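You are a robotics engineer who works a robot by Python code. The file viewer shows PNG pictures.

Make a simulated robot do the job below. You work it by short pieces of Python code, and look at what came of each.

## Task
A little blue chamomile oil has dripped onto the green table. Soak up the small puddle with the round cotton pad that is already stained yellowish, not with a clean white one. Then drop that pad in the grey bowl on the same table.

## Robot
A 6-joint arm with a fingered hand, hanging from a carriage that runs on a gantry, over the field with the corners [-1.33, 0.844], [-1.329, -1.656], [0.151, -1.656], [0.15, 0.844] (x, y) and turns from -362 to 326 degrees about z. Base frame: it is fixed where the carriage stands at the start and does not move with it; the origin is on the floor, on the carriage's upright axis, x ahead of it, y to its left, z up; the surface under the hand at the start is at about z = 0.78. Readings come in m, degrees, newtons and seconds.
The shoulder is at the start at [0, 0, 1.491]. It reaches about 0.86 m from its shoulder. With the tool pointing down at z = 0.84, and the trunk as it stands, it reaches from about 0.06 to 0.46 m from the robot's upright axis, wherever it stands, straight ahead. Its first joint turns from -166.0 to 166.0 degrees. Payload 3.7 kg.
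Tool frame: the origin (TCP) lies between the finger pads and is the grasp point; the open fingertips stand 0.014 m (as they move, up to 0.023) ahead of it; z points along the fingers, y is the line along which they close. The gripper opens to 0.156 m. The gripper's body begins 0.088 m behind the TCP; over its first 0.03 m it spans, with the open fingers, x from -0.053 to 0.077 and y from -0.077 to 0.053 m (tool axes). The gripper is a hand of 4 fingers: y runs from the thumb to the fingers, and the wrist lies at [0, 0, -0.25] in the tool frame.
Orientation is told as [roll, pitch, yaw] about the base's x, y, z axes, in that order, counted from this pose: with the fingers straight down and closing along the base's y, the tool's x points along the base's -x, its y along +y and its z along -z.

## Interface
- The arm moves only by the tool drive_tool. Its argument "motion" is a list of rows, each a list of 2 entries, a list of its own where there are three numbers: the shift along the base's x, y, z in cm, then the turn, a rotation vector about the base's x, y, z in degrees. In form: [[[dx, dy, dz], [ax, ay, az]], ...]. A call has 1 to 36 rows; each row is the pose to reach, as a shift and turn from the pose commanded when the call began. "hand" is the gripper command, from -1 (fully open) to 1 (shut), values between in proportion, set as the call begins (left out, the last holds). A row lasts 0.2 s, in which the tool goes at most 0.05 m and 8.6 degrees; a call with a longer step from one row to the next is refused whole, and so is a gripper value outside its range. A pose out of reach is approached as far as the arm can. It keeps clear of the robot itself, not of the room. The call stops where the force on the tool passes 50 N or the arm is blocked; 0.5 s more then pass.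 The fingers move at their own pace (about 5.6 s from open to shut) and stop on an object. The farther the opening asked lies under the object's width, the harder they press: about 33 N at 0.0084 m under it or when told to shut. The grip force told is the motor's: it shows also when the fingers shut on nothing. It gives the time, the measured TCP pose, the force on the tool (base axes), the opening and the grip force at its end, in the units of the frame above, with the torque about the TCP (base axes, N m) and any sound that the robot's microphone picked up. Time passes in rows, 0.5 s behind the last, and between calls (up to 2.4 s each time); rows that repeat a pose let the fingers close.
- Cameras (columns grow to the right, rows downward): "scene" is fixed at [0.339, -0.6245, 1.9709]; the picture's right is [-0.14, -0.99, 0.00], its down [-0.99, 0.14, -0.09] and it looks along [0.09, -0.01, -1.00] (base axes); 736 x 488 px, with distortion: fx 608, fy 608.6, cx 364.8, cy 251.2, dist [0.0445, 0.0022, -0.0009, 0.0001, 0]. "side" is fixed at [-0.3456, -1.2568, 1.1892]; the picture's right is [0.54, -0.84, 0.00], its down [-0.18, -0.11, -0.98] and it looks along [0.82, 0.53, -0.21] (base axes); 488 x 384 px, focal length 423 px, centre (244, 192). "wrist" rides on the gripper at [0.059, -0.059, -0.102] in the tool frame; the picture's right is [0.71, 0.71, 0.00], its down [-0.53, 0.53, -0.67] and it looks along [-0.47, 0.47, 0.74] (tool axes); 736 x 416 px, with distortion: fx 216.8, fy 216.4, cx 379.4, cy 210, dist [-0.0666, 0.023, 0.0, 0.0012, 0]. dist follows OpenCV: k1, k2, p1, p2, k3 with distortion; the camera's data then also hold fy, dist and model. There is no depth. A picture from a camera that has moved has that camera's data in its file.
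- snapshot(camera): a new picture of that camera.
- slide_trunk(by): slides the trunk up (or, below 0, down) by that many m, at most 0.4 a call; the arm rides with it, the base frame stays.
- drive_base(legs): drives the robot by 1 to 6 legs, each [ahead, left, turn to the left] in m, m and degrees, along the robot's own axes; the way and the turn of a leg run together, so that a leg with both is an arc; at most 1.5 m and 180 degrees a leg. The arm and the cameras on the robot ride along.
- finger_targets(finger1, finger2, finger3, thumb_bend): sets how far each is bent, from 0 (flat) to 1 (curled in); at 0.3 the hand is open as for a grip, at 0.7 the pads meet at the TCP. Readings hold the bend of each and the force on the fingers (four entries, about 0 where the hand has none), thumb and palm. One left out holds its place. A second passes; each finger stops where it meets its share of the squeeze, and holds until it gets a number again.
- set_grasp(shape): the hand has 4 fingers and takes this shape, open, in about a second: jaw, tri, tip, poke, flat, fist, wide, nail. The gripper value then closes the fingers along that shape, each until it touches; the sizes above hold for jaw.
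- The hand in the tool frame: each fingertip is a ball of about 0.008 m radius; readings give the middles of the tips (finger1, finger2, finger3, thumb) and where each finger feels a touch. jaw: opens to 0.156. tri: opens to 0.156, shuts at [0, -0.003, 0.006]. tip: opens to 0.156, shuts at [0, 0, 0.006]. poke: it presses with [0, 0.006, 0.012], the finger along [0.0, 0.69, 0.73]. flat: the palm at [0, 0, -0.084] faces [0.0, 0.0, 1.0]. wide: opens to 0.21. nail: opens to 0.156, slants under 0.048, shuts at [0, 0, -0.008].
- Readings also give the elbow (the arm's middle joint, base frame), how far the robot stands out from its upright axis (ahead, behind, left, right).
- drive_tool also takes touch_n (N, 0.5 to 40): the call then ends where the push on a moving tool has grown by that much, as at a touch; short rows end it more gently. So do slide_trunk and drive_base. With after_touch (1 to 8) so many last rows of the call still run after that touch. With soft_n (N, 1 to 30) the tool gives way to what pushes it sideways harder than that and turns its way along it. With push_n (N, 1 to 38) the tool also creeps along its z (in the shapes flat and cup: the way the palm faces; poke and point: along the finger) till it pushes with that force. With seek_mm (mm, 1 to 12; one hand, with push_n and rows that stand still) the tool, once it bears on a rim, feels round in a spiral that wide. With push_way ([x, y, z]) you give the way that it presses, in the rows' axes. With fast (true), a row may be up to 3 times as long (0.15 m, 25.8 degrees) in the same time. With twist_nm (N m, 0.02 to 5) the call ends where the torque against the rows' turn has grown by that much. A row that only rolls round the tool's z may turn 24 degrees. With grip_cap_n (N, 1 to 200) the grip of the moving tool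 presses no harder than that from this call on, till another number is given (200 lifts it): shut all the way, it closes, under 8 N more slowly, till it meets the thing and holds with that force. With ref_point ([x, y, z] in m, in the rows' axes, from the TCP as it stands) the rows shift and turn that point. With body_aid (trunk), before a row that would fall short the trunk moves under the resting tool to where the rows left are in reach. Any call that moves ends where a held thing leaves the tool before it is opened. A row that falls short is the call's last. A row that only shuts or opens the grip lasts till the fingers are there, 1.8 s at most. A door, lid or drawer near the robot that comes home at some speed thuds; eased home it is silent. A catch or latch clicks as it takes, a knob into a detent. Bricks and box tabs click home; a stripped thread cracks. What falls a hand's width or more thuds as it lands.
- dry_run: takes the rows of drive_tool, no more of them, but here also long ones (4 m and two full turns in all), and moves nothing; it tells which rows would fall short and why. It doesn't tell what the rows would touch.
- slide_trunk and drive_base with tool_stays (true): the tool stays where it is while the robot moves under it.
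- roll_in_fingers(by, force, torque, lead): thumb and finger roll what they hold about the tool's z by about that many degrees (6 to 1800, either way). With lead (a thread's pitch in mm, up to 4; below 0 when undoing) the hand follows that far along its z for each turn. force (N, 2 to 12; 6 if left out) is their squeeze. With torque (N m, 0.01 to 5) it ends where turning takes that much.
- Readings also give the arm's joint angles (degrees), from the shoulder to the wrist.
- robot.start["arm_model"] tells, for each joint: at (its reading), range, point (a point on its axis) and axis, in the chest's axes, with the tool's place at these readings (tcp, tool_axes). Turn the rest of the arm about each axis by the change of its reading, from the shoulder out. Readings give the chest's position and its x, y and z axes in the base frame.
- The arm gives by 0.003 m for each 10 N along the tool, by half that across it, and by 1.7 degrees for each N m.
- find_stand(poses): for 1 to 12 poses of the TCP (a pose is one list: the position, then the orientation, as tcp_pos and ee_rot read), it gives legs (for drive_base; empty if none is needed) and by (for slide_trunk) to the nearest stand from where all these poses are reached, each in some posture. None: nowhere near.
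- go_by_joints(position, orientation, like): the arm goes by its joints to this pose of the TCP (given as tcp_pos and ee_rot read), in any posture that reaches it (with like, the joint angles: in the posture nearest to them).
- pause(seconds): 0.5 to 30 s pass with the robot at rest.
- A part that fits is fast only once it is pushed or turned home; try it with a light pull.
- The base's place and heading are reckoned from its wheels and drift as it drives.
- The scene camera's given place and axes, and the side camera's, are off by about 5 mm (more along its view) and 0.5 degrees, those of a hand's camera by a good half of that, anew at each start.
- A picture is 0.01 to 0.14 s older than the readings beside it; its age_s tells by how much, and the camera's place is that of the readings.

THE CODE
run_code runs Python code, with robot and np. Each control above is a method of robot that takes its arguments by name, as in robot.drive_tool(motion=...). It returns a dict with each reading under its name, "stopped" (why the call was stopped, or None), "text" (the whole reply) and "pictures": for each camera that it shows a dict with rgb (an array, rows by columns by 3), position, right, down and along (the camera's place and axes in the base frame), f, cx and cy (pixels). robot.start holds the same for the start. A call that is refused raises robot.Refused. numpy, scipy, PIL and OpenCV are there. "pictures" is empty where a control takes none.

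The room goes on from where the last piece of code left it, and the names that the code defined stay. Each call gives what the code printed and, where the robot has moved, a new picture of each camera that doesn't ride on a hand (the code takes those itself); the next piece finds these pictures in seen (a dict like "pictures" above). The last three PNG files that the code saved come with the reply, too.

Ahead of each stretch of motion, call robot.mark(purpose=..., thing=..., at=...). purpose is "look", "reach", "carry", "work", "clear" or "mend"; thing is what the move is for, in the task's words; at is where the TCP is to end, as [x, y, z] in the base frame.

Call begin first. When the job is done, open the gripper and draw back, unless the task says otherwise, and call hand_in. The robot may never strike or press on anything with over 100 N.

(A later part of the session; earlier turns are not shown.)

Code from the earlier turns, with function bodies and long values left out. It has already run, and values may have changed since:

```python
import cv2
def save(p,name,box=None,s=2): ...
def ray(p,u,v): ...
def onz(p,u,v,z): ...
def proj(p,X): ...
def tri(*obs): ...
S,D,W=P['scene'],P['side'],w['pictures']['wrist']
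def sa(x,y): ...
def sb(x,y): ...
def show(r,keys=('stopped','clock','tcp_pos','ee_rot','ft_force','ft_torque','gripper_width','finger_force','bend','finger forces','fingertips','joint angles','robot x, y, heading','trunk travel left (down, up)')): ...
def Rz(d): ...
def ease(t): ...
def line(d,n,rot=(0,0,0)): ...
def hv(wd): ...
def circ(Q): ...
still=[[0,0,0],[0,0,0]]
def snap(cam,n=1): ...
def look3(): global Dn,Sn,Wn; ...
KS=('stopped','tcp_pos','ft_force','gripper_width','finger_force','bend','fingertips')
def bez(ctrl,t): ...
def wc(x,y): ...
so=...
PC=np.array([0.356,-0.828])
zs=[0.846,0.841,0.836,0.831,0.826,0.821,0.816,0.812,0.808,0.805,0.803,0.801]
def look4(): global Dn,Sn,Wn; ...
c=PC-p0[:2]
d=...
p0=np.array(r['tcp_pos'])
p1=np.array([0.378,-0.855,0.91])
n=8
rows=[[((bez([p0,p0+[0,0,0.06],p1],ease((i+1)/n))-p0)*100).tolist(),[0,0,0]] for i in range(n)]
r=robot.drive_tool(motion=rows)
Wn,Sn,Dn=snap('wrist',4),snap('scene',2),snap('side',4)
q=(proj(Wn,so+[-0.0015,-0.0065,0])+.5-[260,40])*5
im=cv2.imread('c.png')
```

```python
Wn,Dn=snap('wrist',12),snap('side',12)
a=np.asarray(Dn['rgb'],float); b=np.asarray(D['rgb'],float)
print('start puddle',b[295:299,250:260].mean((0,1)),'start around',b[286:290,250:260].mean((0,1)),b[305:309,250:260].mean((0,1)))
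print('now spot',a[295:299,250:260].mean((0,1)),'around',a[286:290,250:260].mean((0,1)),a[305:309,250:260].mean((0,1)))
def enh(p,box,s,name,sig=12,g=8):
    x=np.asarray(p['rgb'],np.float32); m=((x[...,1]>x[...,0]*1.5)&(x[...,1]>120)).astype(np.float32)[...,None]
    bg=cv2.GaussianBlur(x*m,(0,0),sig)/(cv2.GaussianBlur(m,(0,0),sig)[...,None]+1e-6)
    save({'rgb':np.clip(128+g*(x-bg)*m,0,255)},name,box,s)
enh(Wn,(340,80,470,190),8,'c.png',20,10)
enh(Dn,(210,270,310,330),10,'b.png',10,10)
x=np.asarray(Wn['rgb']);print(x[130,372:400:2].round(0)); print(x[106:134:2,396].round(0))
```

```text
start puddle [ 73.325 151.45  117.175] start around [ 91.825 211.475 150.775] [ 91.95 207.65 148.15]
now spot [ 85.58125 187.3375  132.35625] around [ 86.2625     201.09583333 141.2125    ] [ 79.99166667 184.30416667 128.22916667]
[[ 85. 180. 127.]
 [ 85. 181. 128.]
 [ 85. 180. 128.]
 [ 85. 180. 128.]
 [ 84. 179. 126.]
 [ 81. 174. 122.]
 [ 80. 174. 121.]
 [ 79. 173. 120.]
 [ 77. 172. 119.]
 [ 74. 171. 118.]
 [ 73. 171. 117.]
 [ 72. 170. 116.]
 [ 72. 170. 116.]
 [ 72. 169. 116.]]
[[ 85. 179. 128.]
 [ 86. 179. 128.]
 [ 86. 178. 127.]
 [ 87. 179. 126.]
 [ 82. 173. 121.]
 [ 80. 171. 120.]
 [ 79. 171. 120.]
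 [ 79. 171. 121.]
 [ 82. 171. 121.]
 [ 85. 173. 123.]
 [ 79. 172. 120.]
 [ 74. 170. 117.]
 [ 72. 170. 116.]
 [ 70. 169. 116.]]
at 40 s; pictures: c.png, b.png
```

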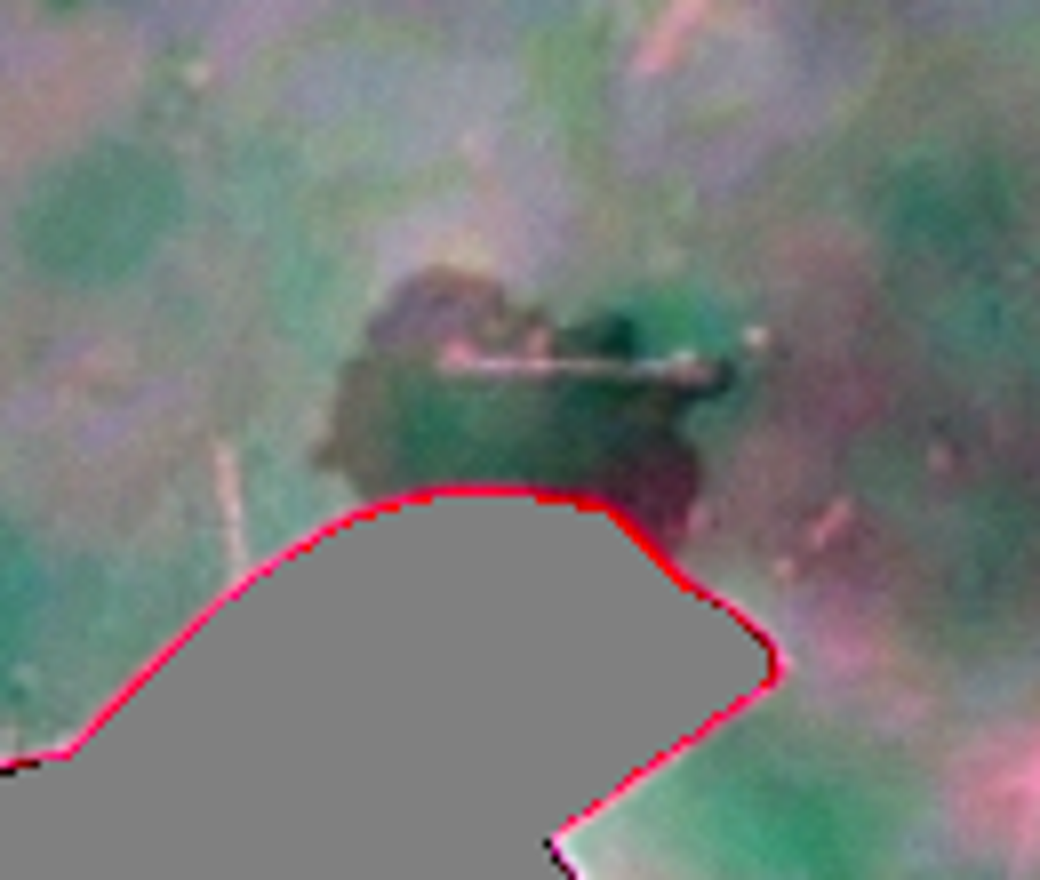

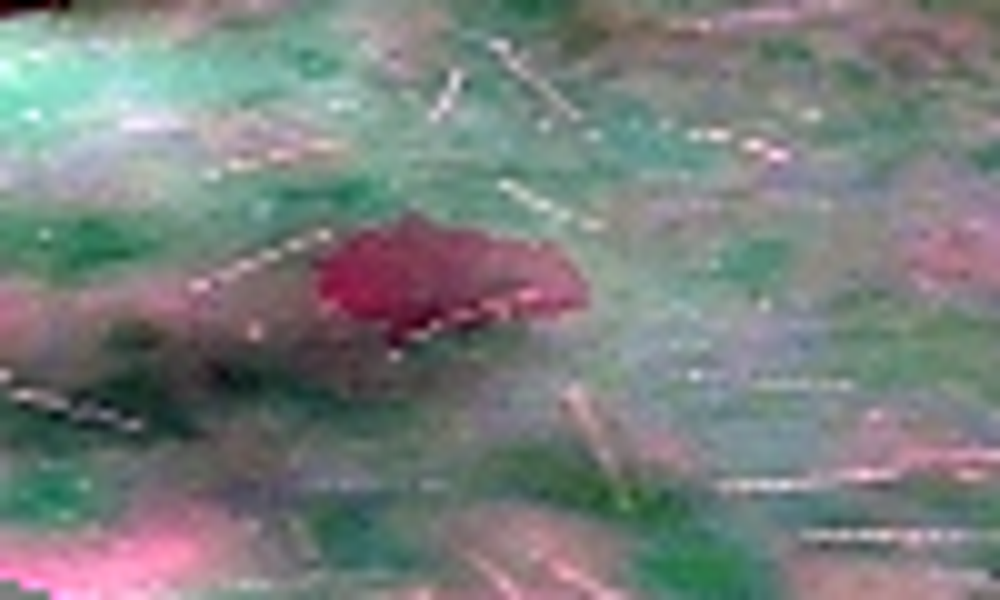

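```python
Dprev=Dn
p0=np.array(r['tcp_pos']); p1=np.array([0.3555,-0.827,0.822])
robot.mark(purpose='work',thing='puddle of chamomile oil',at=[0.356,-0.828,0.799])
n=6
pts=[bez([p0,p1+[0,0,0.04],p1],ease((i+1)/n)*0.7+0.3*(i+1)/n) for i in range(n)]+[np.r_[p1[:2],z] for z in (0.816,0.811,0.807,0.804,0.802)]
r=robot.drive_tool(motion=[[((p-p0)*100).tolist(),[0,0,0]] for p in pts]); show(r,('stopped','tcp_pos','ft_force'))
save(snap('wrist'),'a.png',(260,80,500,280),4)
p0=np.array(r['tcp_pos']); c=PC-p0[:2]
rows=[]
for i in range(36):
    k=min(1,(i+1)/4); a=np.radians(30+(i+1)*640/36); R=np.interp(i,[0,22,35],[0.018,0.018,0.006])
    d=k*(c+R*np.array([np.cos(a),np.sin(a)]))
    rows.append([[d[0]*100,d[1]*100,0],[0,0,0]])
t=robot.dry_run(motion=rows)['text'];print(t)
if 'every row' in t and r['stopped'] is None:
    r=robot.drive_tool(motion=rows,push_n=4); show(r,KS)
    save(snap('wrist'),'a.png',(260,80,500,280),4)
    p0=np.array(r['tcp_pos']); p1=np.array([0.392,-0.850,0.91])
    robot.mark(purpose='carry',thing='stained cotton pad',at=p1.tolist())
    n=8
    r=robot.drive_tool(motion=[[((bez([p0,p0+[0,0,0.07],p1],ease((i+1)/n))-p0)*100).tolist(),[0,0,0]] for i in range(n)]); show(r)
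    Wn,Dn=snap('wrist',8),snap('side',8)
    enh(Wn,(340,80,470,190),8,'c.png',20,10)
    enh(Dn,(210,270,310,330),10,'b.png',10,10)
```

```text
stopped None
tcp_pos [0.3557, -0.8289, 0.8026]
ft_force [-0.5, -0.9, 0.3]
every row is in reach
fingertips at the last pose, as now bent (base frame): [[0.281, -0.873, 0.797], [0.355, -0.825, 0.793], [0.45, -0.786, 0.802], [0.363, -0.838, 0.794]]
stopped None
tcp_pos [0.3595, -0.8344, 0.8]
ft_force [0.6, -1.0, 2.8]
gripper_width 0.0
finger_force 14.8
bend [0.27, 0.68, 0.17, 0.7]
fingertips [[0.0894, -0.0001, 0.0048], [0.001, 0.0096, 0.0093], [-0.1007, 0.0002, -0.0002], [-0.0001, -0.006, 0.008]]
stopped None
clock 51.9
tcp_pos [0.3933, -0.8474, 0.9091]
ee_rot [0.0, 0.1, 27.5]
ft_force [-0.3, -0.1, -0.5]
ft_torque [0.01, -0.04, 0.01]
gripper_width 0.0
finger_force 15.0
bend [0.27, 0.68, 0.17, 0.7]
finger forces [0.0, 0.0, 0.1, 0.2, 0.0, 0.1]
fingertips [[0.0894, -0.0001, 0.0048], [0.001, 0.0096, 0.0093], [-0.1007, 0.0002, -0.0002], [-0.0001, -0.006, 0.008]]
joint angles [124.5, 44.8, 0.0, 56.0, -0.5, -100.8, -164.2]
robot x, y, heading [0.0326, -0.4557, 77.2]
trunk travel left (down, up) [-0.428, 0.251]
at 52 s; pictures: scene, side, a.png, c.png, b.png
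```

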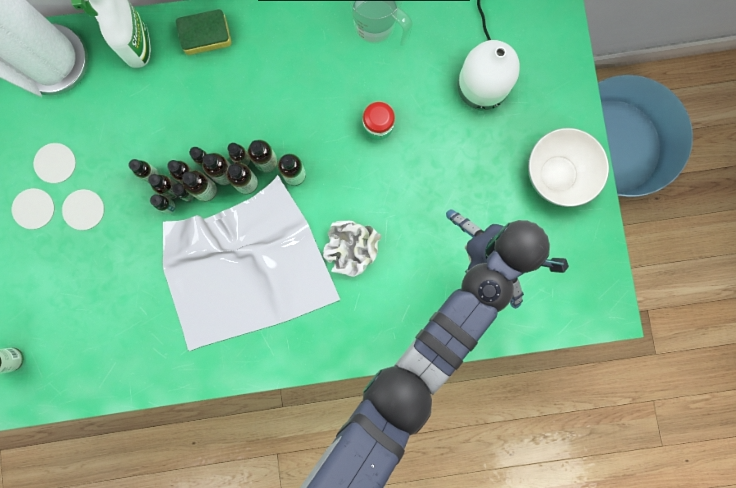

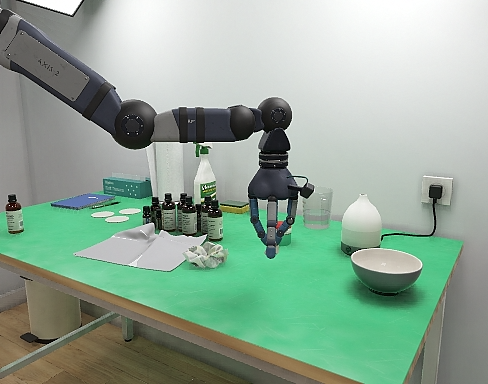

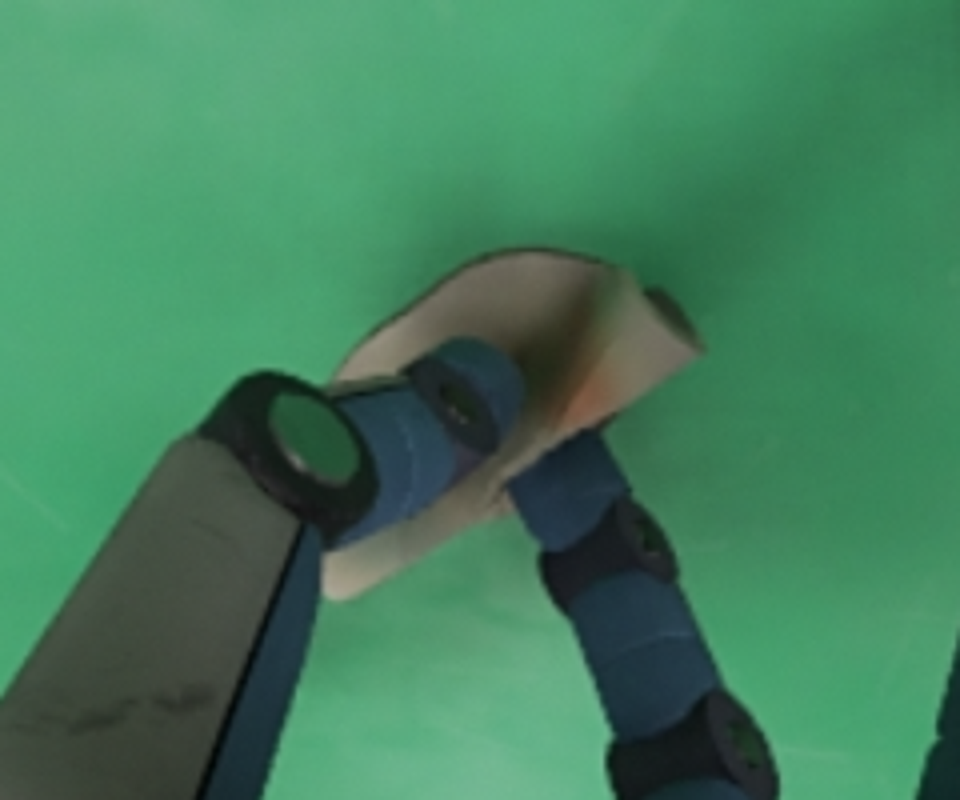

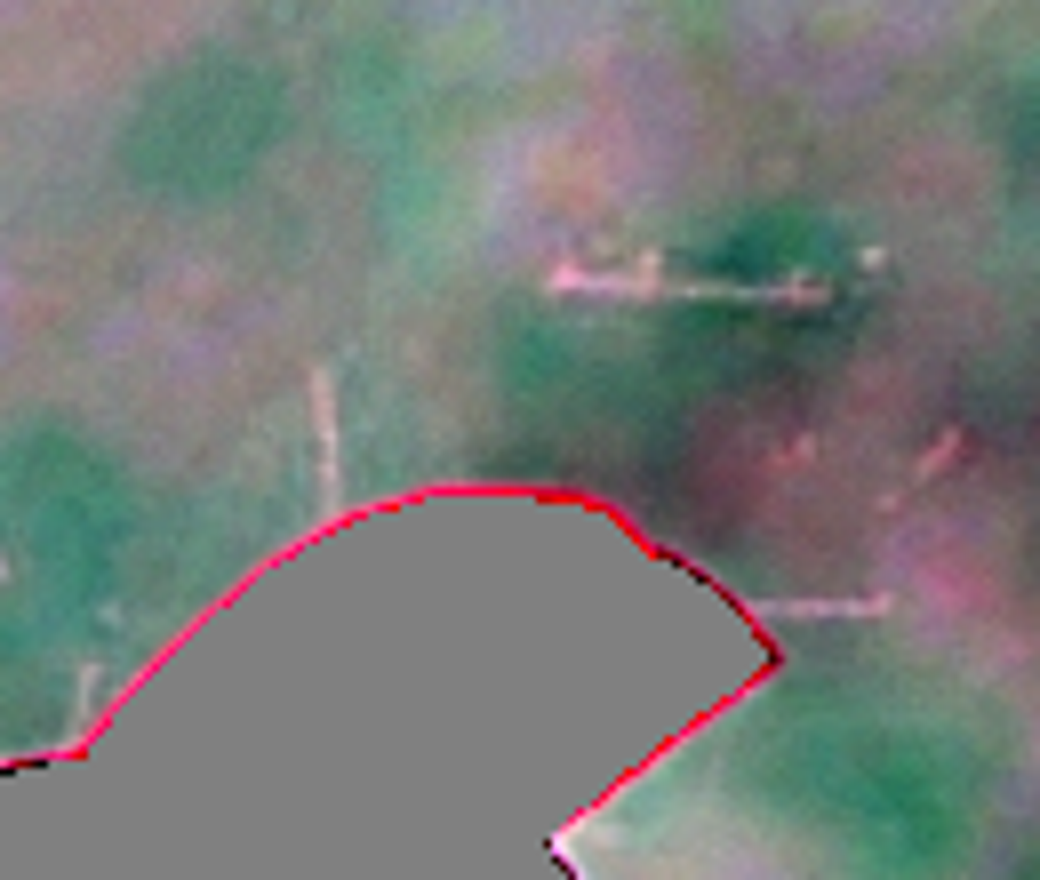

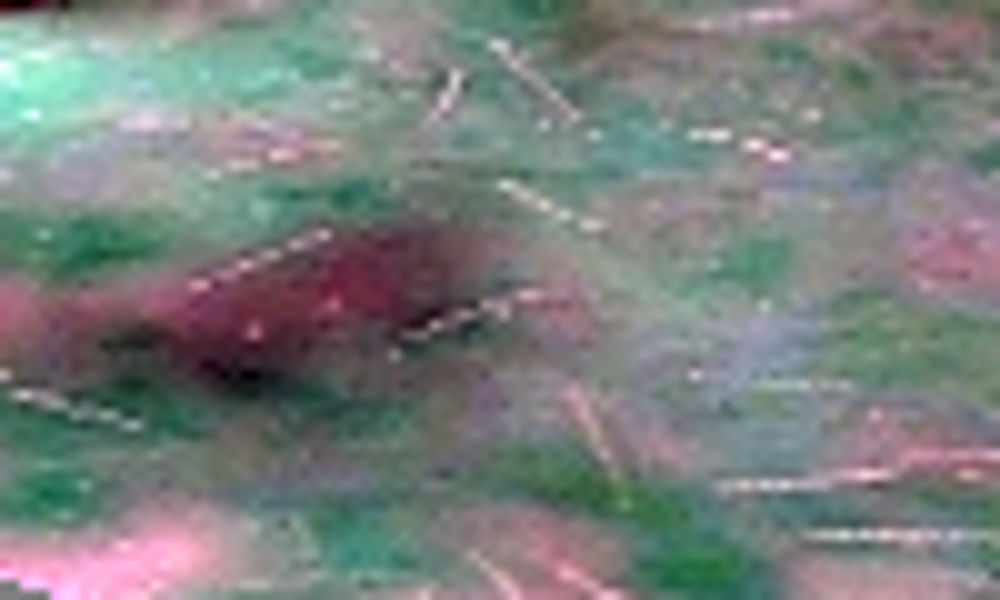

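```python
B=onz(S,420+745/5-.5,110+286/5-.5,0.846)+[-0.0015,-0.0065,0]; print(B,'diffuser top',tri((S,500,51),(D,363,195)))
robot.mark(purpose='carry',thing='stained cotton pad',at=[float(B[0]),float(B[1]),0.875])
bx,by,hd=r['robot x, y, heading']; th=10
rel=np.array(r['tcp_pos'][:2])-[bx,by]
dest=B[:2]-Rz(th)@rel
leg=Rz(-hd-th/2)@(dest-[bx,by])/(np.sin(np.radians(th/2))/np.radians(th/2)); print(dest,leg)
r=robot.drive_base(legs=[[float(leg[0]),float(leg[1]),th]]); show(r)
Wn,Dn=snap('wrist'),snap('side',2)
save(Wn,'c.png',None,2); save(Dn,'b.png',(320,180,450,310),8)
```

```text
[ 0.54311843 -1.04628138  0.846     ] diffuser top (array([ 0.7467, -0.9245,  0.9438]), [0.0034, 0.0034])
[ 0.11988028 -0.72316708] [-0.25346872 -0.12292816]
stopped None
clock 54.0
tcp_pos [0.5434, -1.0476, 0.9085]
ee_rot [-0.1, 0.2, 37.4]
ft_force [0.3, -0.2, 0.8]
ft_torque [0.0, 0.01, -0.01]
gripper_width 0.0
finger_force 15.2
bend [0.27, 0.68, 0.17, 0.7]
finger forces [0.1, 0.0, 0.1, 0.0, 0.0, 0.0]
fingertips [[0.0894, -0.0001, 0.0048], [0.001, 0.0096, 0.0093], [-0.1007, 0.0002, -0.0002], [-0.0001, -0.006, 0.008]]
joint angles [124.5, 44.7, 0.0, 56.0, -0.5, -100.8, -164.2]
robot x, y, heading [0.1251, -0.7279, 87.0]
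trunk travel left (down, up) [-0.428, 0.251]
at 54 s; pictures: scene, side, c.png, b.png
```

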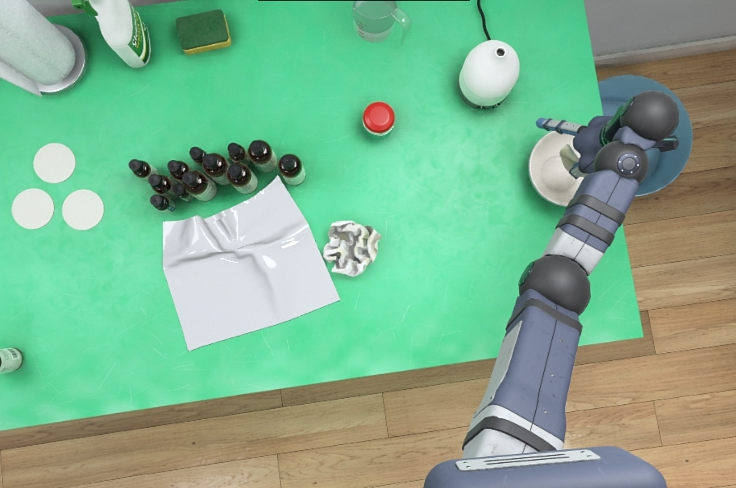

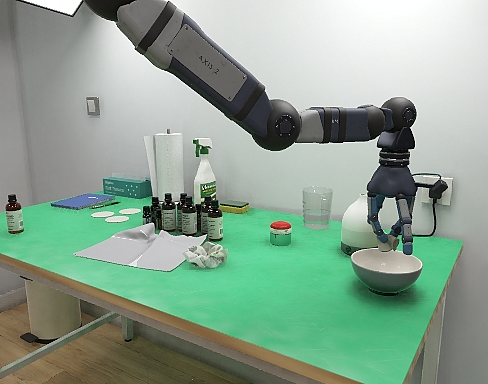

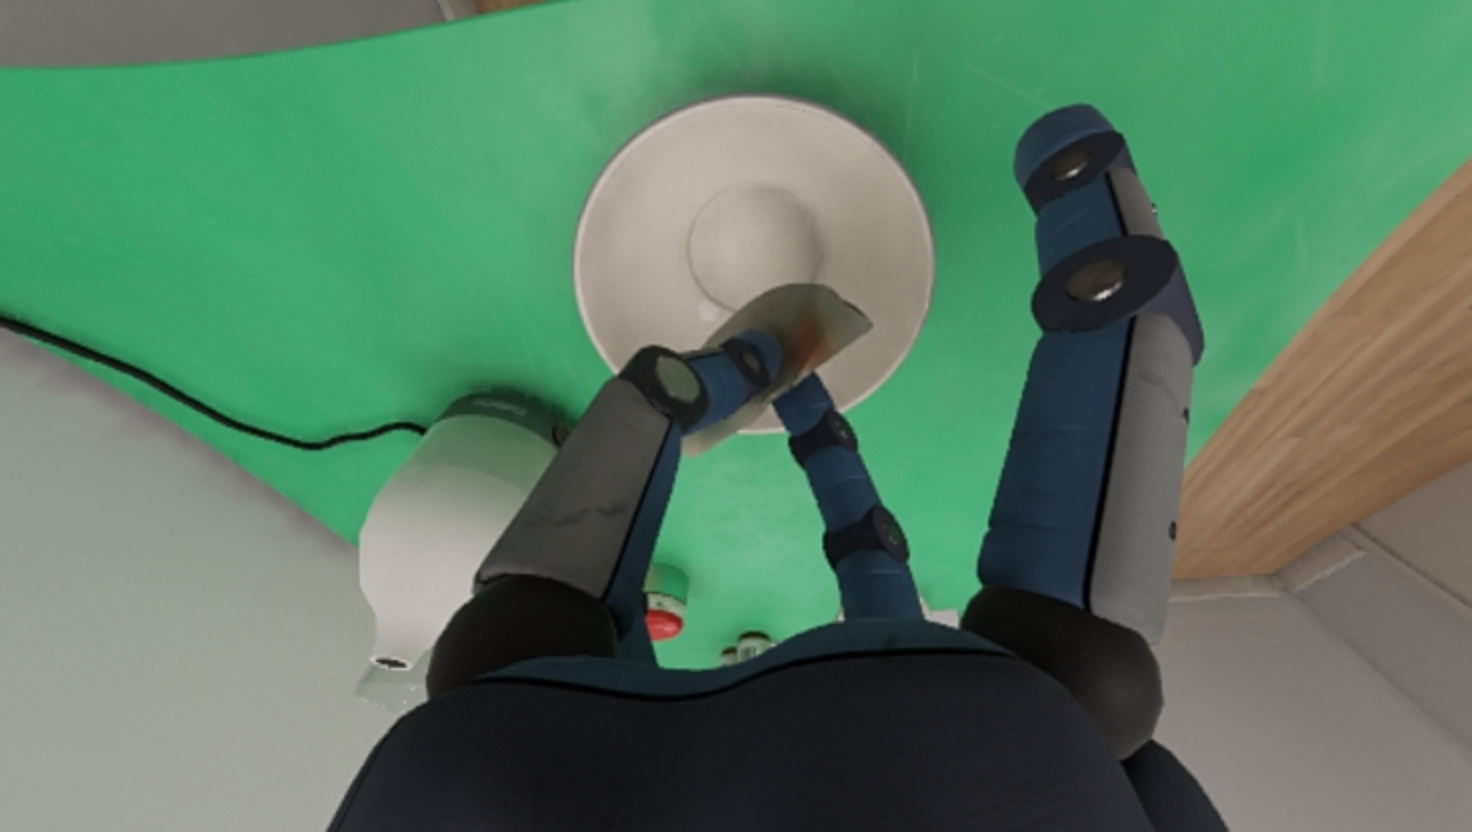

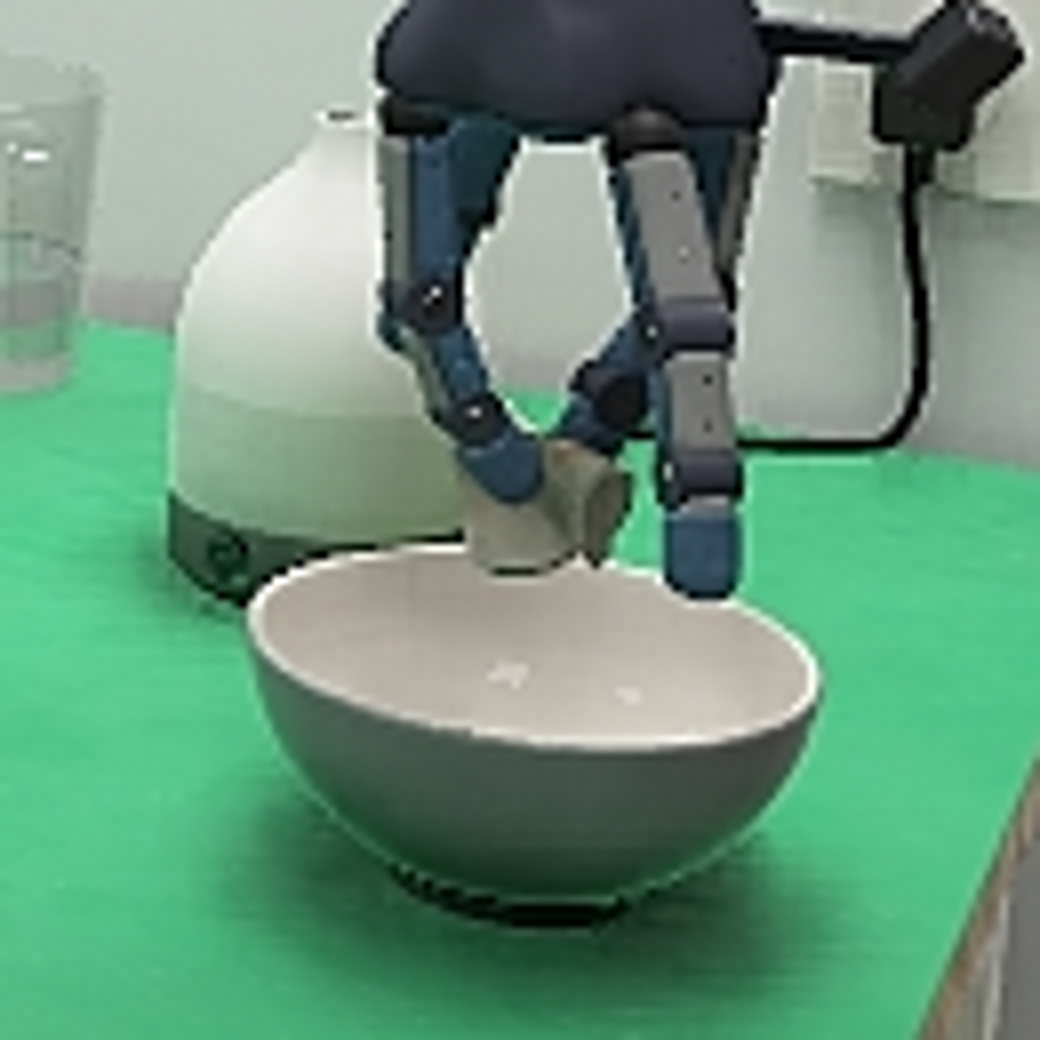

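```python
for z in (0.84,0.846,0.852):
    print(z,circ(np.array([onz(Wn,x/2-.5,y/2-.5,z) for x,y in [(573,265),(750,93),(935,262),(765,434),(614,374),(880,388),(625,143),(880,143)]])))
Sn,Dn=snap('scene',8),snap('side',8)
enh(Sn,(410,230,520,340),8,'a.png',12,10)
enh(Dn,(210,270,310,330),10,'b.png',10,10)
```

```text
0.84 (array([ 0.5456, -1.045 ]), np.float64(0.076))
0.846 (array([ 0.5451, -1.048 ]), np.float64(0.0733))
0.852 (array([ 0.5446, -1.051 ]), np.float64(0.0706))
at 54 s; pictures: a.png, b.png
```

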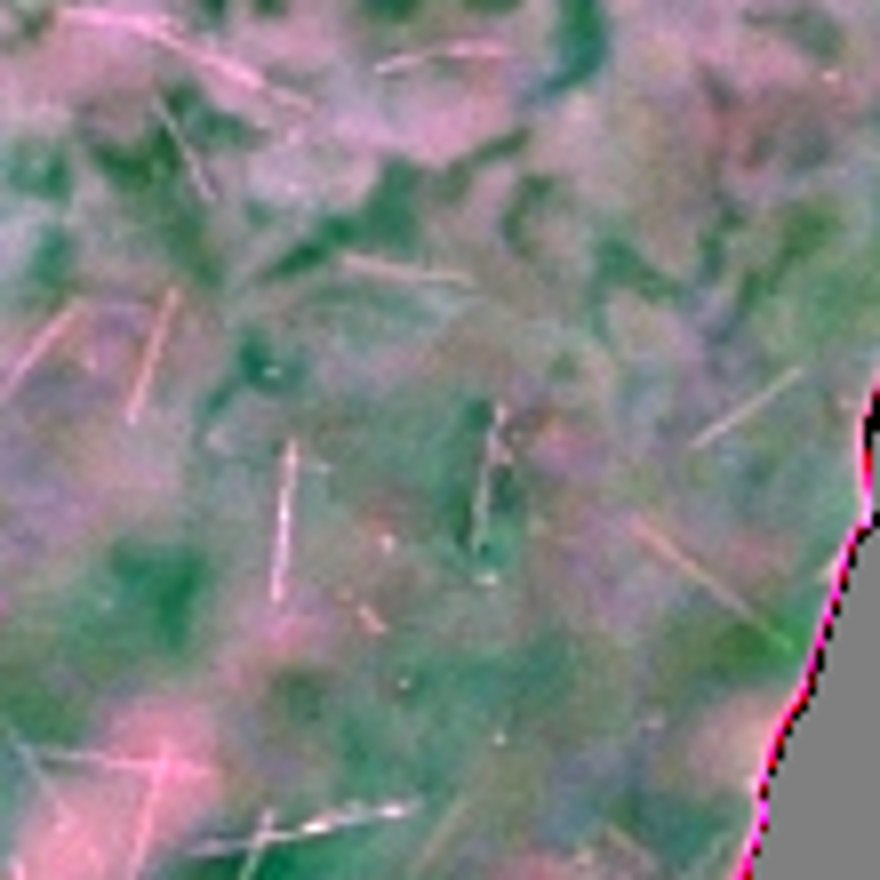

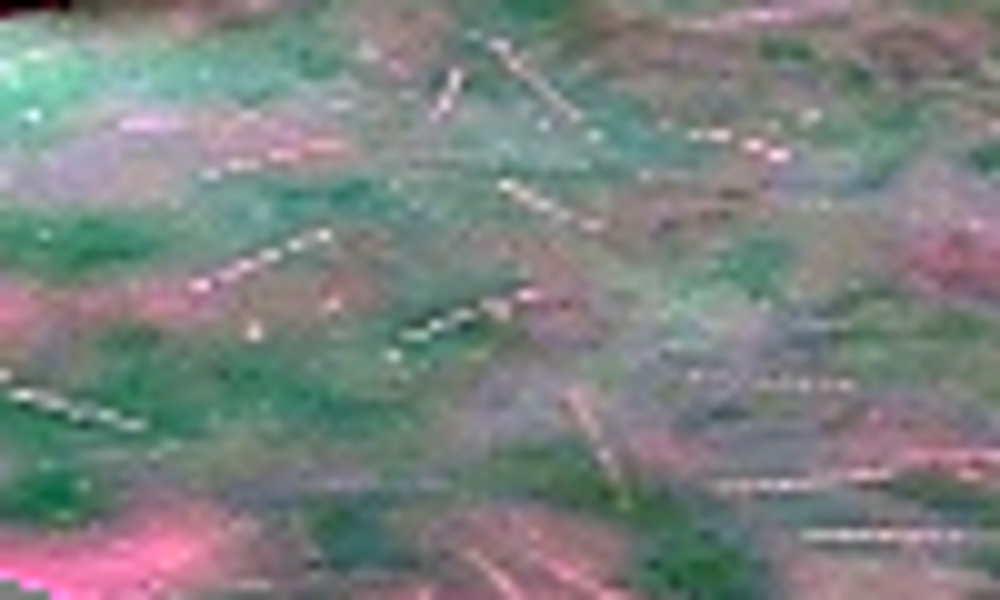

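```python
robot.mark(purpose='carry',thing='stained cotton pad',at=[0.5445,-1.0475,0.872])
r=robot.drive_tool(motion=line([0.001,0,-0.0365],4)); show(r,('stopped','tcp_pos','ft_force'))
robot.mark(purpose='clear',thing='stained cotton pad',at=[0.5445,-1.0475,0.872])
r=robot.drive_tool(motion=[still],hand=hv(0.05)); print(r['text'])
Wn,Dn,Sn=snap('wrist'),snap('side',6),snap('scene',4)
save(Wn,'c.png',None,1.5); save(Dn,'b.png',(95,210,185,260),14); save(Sn,'a.png',(140,190,250,280),10)
```

```text
stopped None
tcp_pos [0.5441, -1.0487, 0.8714]
ft_force [0.2, 0.1, 0.8]
clock: 56.2
tcp_pos: [0.5438, -1.049, 0.8717]
ee_rot: [-0.1, 0.2, 37.4]
ft_force: [0.5, -0.4, -0.4]
mean force: [-0.18, 0.07, 0.01]
ft_torque: [0.01, 0.02, 0.01]
gripper_width: 0.05
finger_force: 0.1
shape: tip
bend: [0.06, 0.57, 0.06, 0.57]
finger forces: [0.0, 0.0, 0.0, 0.0, 0.0, 0.1]
fingertips: [[0.1129, 0.0003, -0.0099], [0.0003, 0.0332, 0.0066], [-0.1137, 0.0, -0.0096], [-0.0005, -0.0328, 0.0066]]
joint angles: [124.7, 45.2, 0.0, 47.0, -1.9, -92.3, -162.9]
elbow: [0.3321, -0.8892, 1.1478]
joints allow a turn about the tool's z of: [340.0, -30.0]
trunk travel left (down, up): [-0.428, 0.251]
robot x, y, heading: [0.1206, -0.7292, 87.5]
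stands out: [0.267, 0.414, 0.094, 0.539]
chest position: [0.1215, -0.7263, 1.3608]
chest axes: [[0.0488, 0.9988, 0.0], [-0.9988, 0.0488, 0.0], [0.0, 0.0, 1.0]]
at 56 s; pictures: scene, side, c.png, b.png, a.png
```

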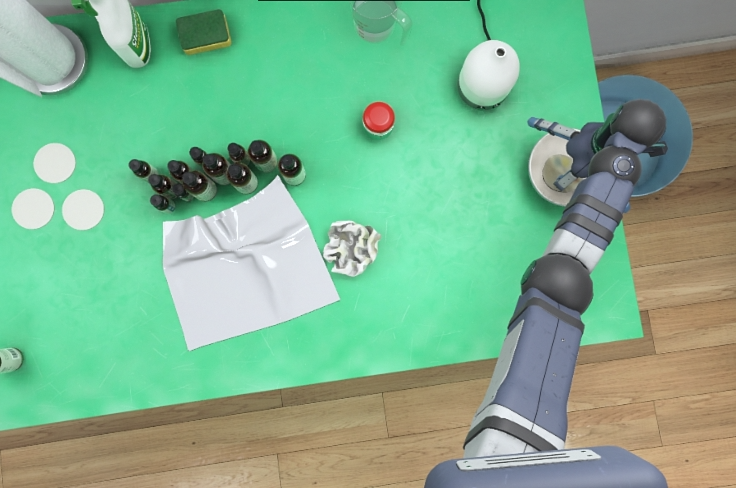

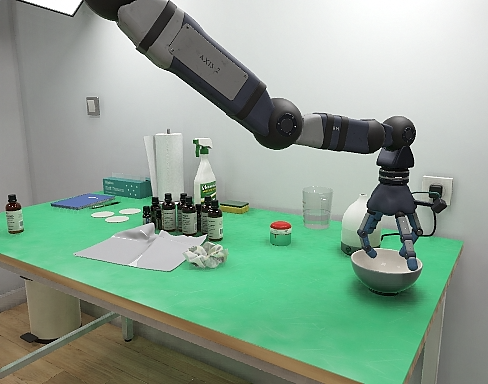

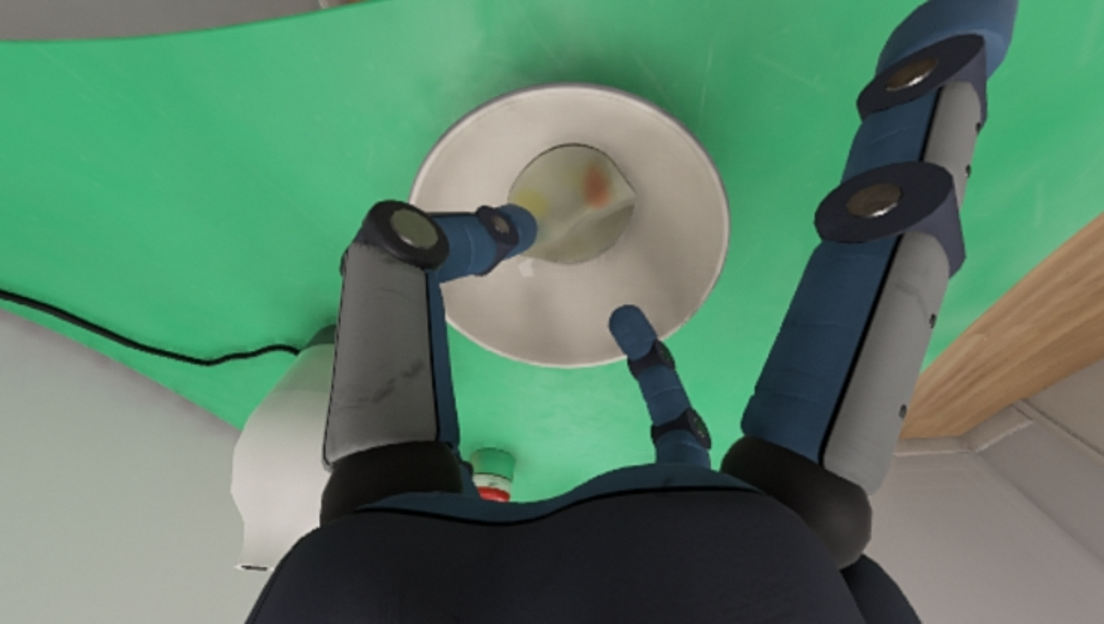

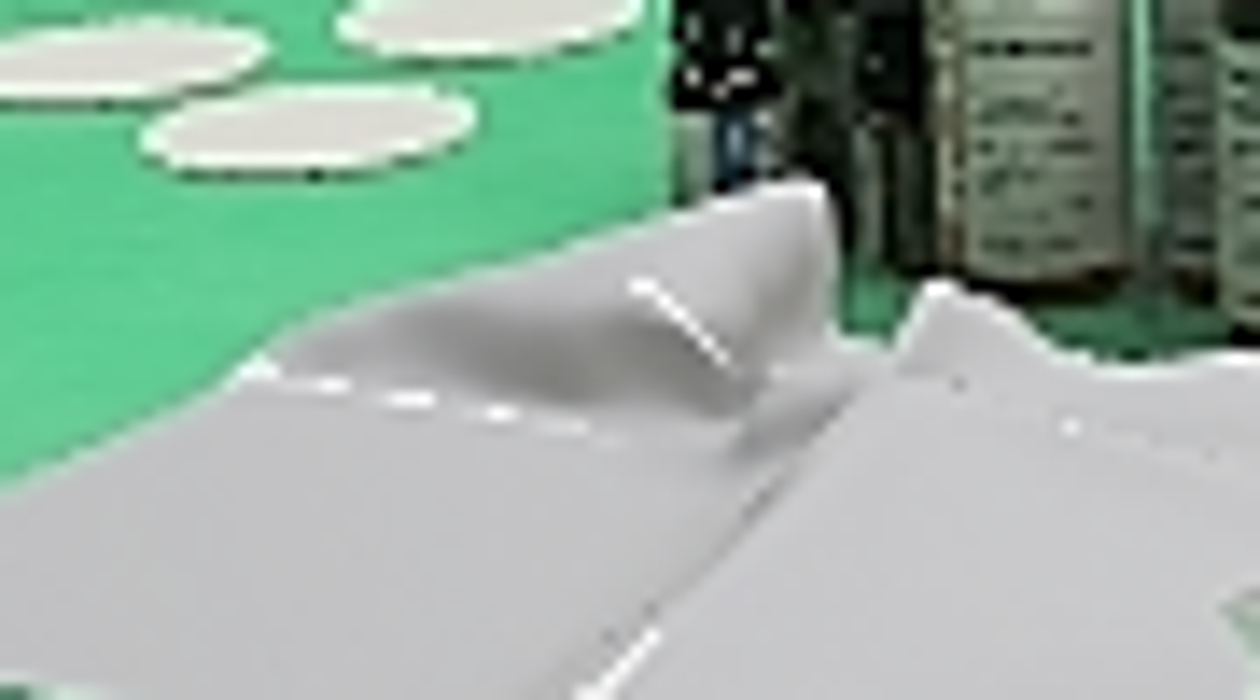

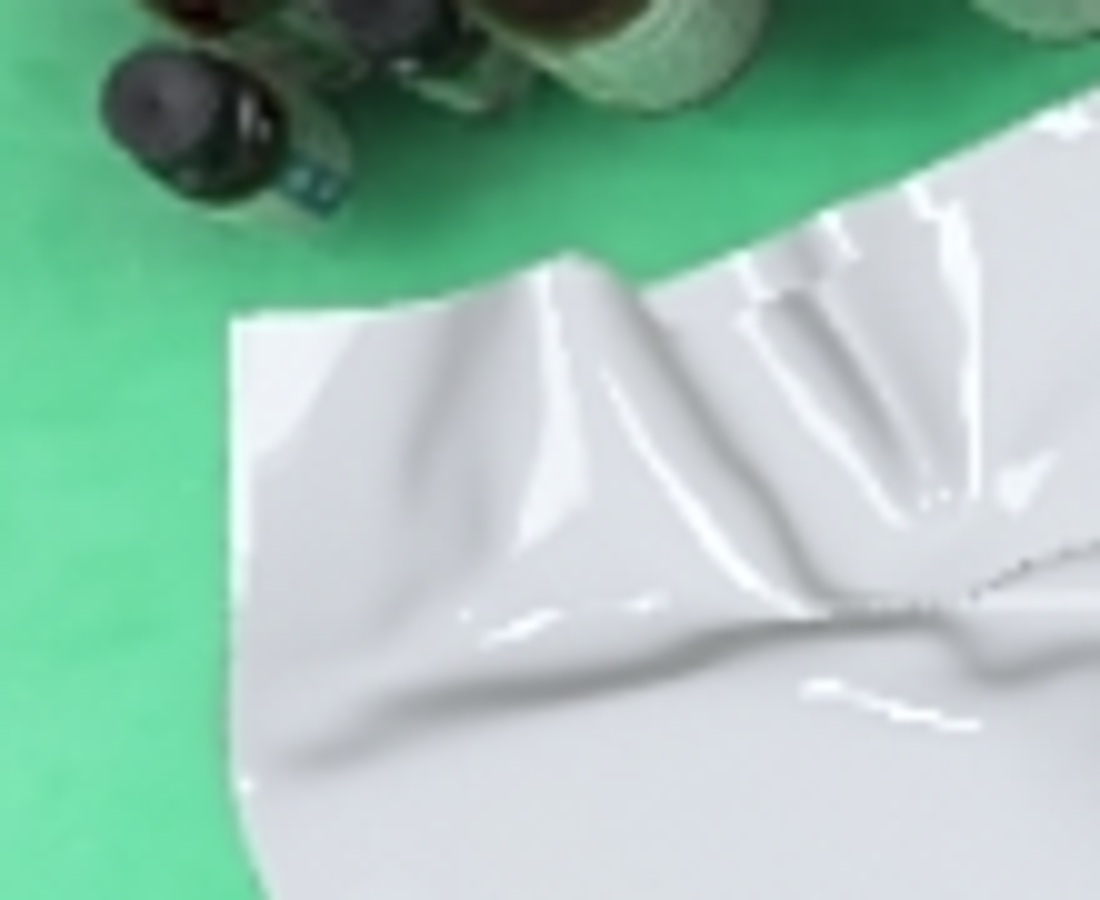

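```python
def sheet(p):
    x=np.asarray(p['rgb'],float)
    m=((np.abs(x[...,1]-x[...,0])<45)&(x[...,0]>150)).astype(np.uint8)
    poly=np.zeros_like(m);cv2.fillPoly(poly,[np.array([[140,238],[160,216],[200,209],[282,172],[284,186],[298,188],[325,262],[350,308],[196,368]])],1)
    m=cv2.morphologyEx(m*poly,cv2.MORPH_CLOSE,np.ones((3,3)))
    c=max(cv2.findContours(m,cv2.RETR_EXTERNAL,cv2.CHAIN_APPROX_NONE)[0],key=cv2.contourArea);M=cv2.moments(c)
    return onz(p,M['m10']/M['m00'],M['m01']/M['m00'],0.781)
print('centre shift',(sheet(Sn)-sheet(S)).round(4))
A=np.array([onz(*sa(*q),0.781) for q in [(267,977),(864,745),(68,483),(645,224)]])
Bq=np.array([onz(*sa(*q),0.781) for q in [(236,923),(839,720),(133,407),(592,219)]])
print('corner shifts',np.linalg.norm(A-Bq,axis=1).round(4))
a,b=A-A.mean(0),Bq-Bq.mean(0);print('turn',np.degrees(np.arctan2((a[:,0]*b[:,1]-a[:,1]*b[:,0]).sum(),(a[:,:2]*b[:,:2]).sum())))
print('ridge top',tri((Sn,140+57-.5,190+25.5-.5),(Dn,95+805/14-.5,210+183/14-.5)))
```

```text
centre shift [ 0.0073  0.0014 -0.    ]
corner shifts [0.03   0.0172 0.0483 0.0264]
turn -2.7388390130655558
ridge top (array([ 0.5597, -0.3329,  0.8209]), [0.0003, 0.0003])
at 56 s; pictures: none, as the robot has not moved
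```

```python
robot.mark(purpose='clear',thing='grey bowl',at=[0.544,-1.049,0.982])
rows=line([0,0,0.11],16)
t=robot.dry_run(motion=rows)['text'];print(t)
r=robot.drive_tool(motion=rows,hand=-1); show(r)
Wn=snap('wrist'); save(Wn,'c.png',None,1.5)
```

```text
every row is in reach
fingertips at the last pose, as now bent (base frame): [[0.455, -1.116, 0.993], [0.524, -1.022, 0.977], [0.635, -0.979, 0.992], [0.564, -1.074, 0.977]]
stopped None
clock 59.9
tcp_pos [0.5455, -1.0484, 0.9839]
ee_rot [-0.1, 0.2, 37.4]
ft_force [0.5, 0.4, -0.2]
ft_torque [-0.03, -0.02, 0.02]
gripper_width 0.156
finger_force 0.1
bend [0.03, 0.3, 0.03, 0.3]
finger forces [0.0, 0.0, 0.0, 0.1, 0.0, 0.0]
fingertips [[0.1139, 0.0004, -0.011], [0.0003, 0.0862, 0.0059], [-0.1139, 0.0, -0.0111], [-0.0006, -0.0863, 0.006]]
joint angles [124.4, 47.9, 0.0, 65.8, -0.2, -113.7, -164.4]
robot x, y, heading [0.1206, -0.7292, 87.5]
trunk travel left (down, up) [-0.428, 0.251]
at 60 s; pictures: scene, side, c.png
```

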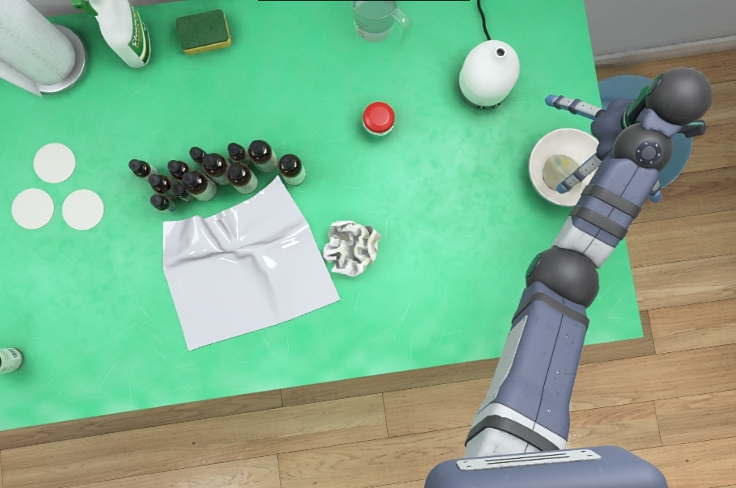

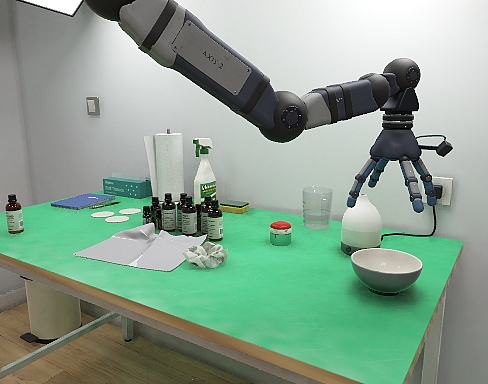

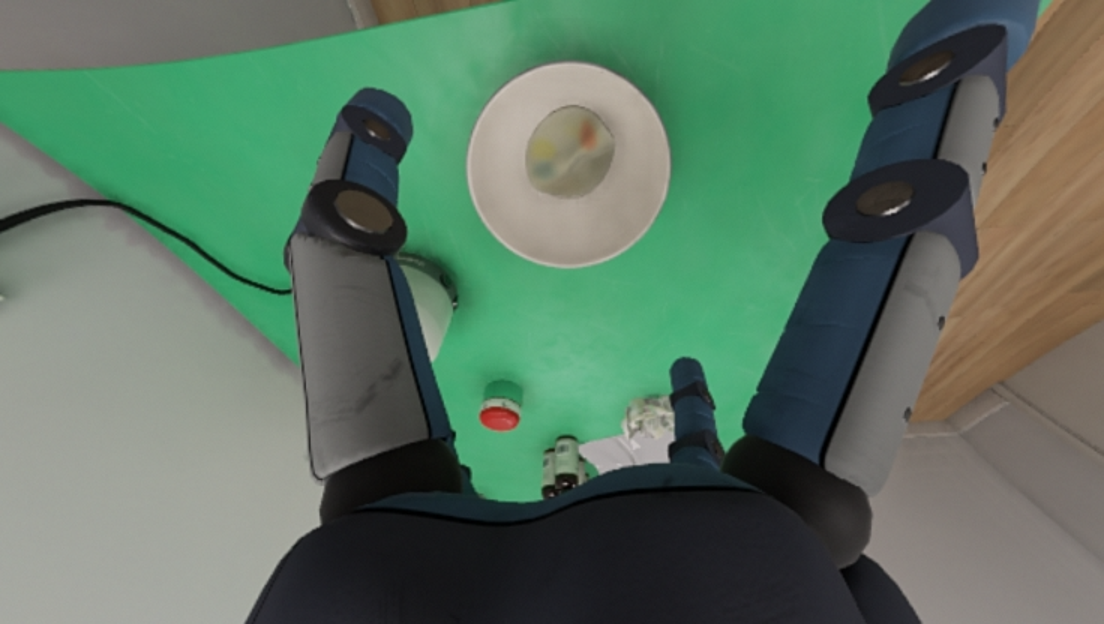

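Request:
hand_in()

```text
Handed in.
```

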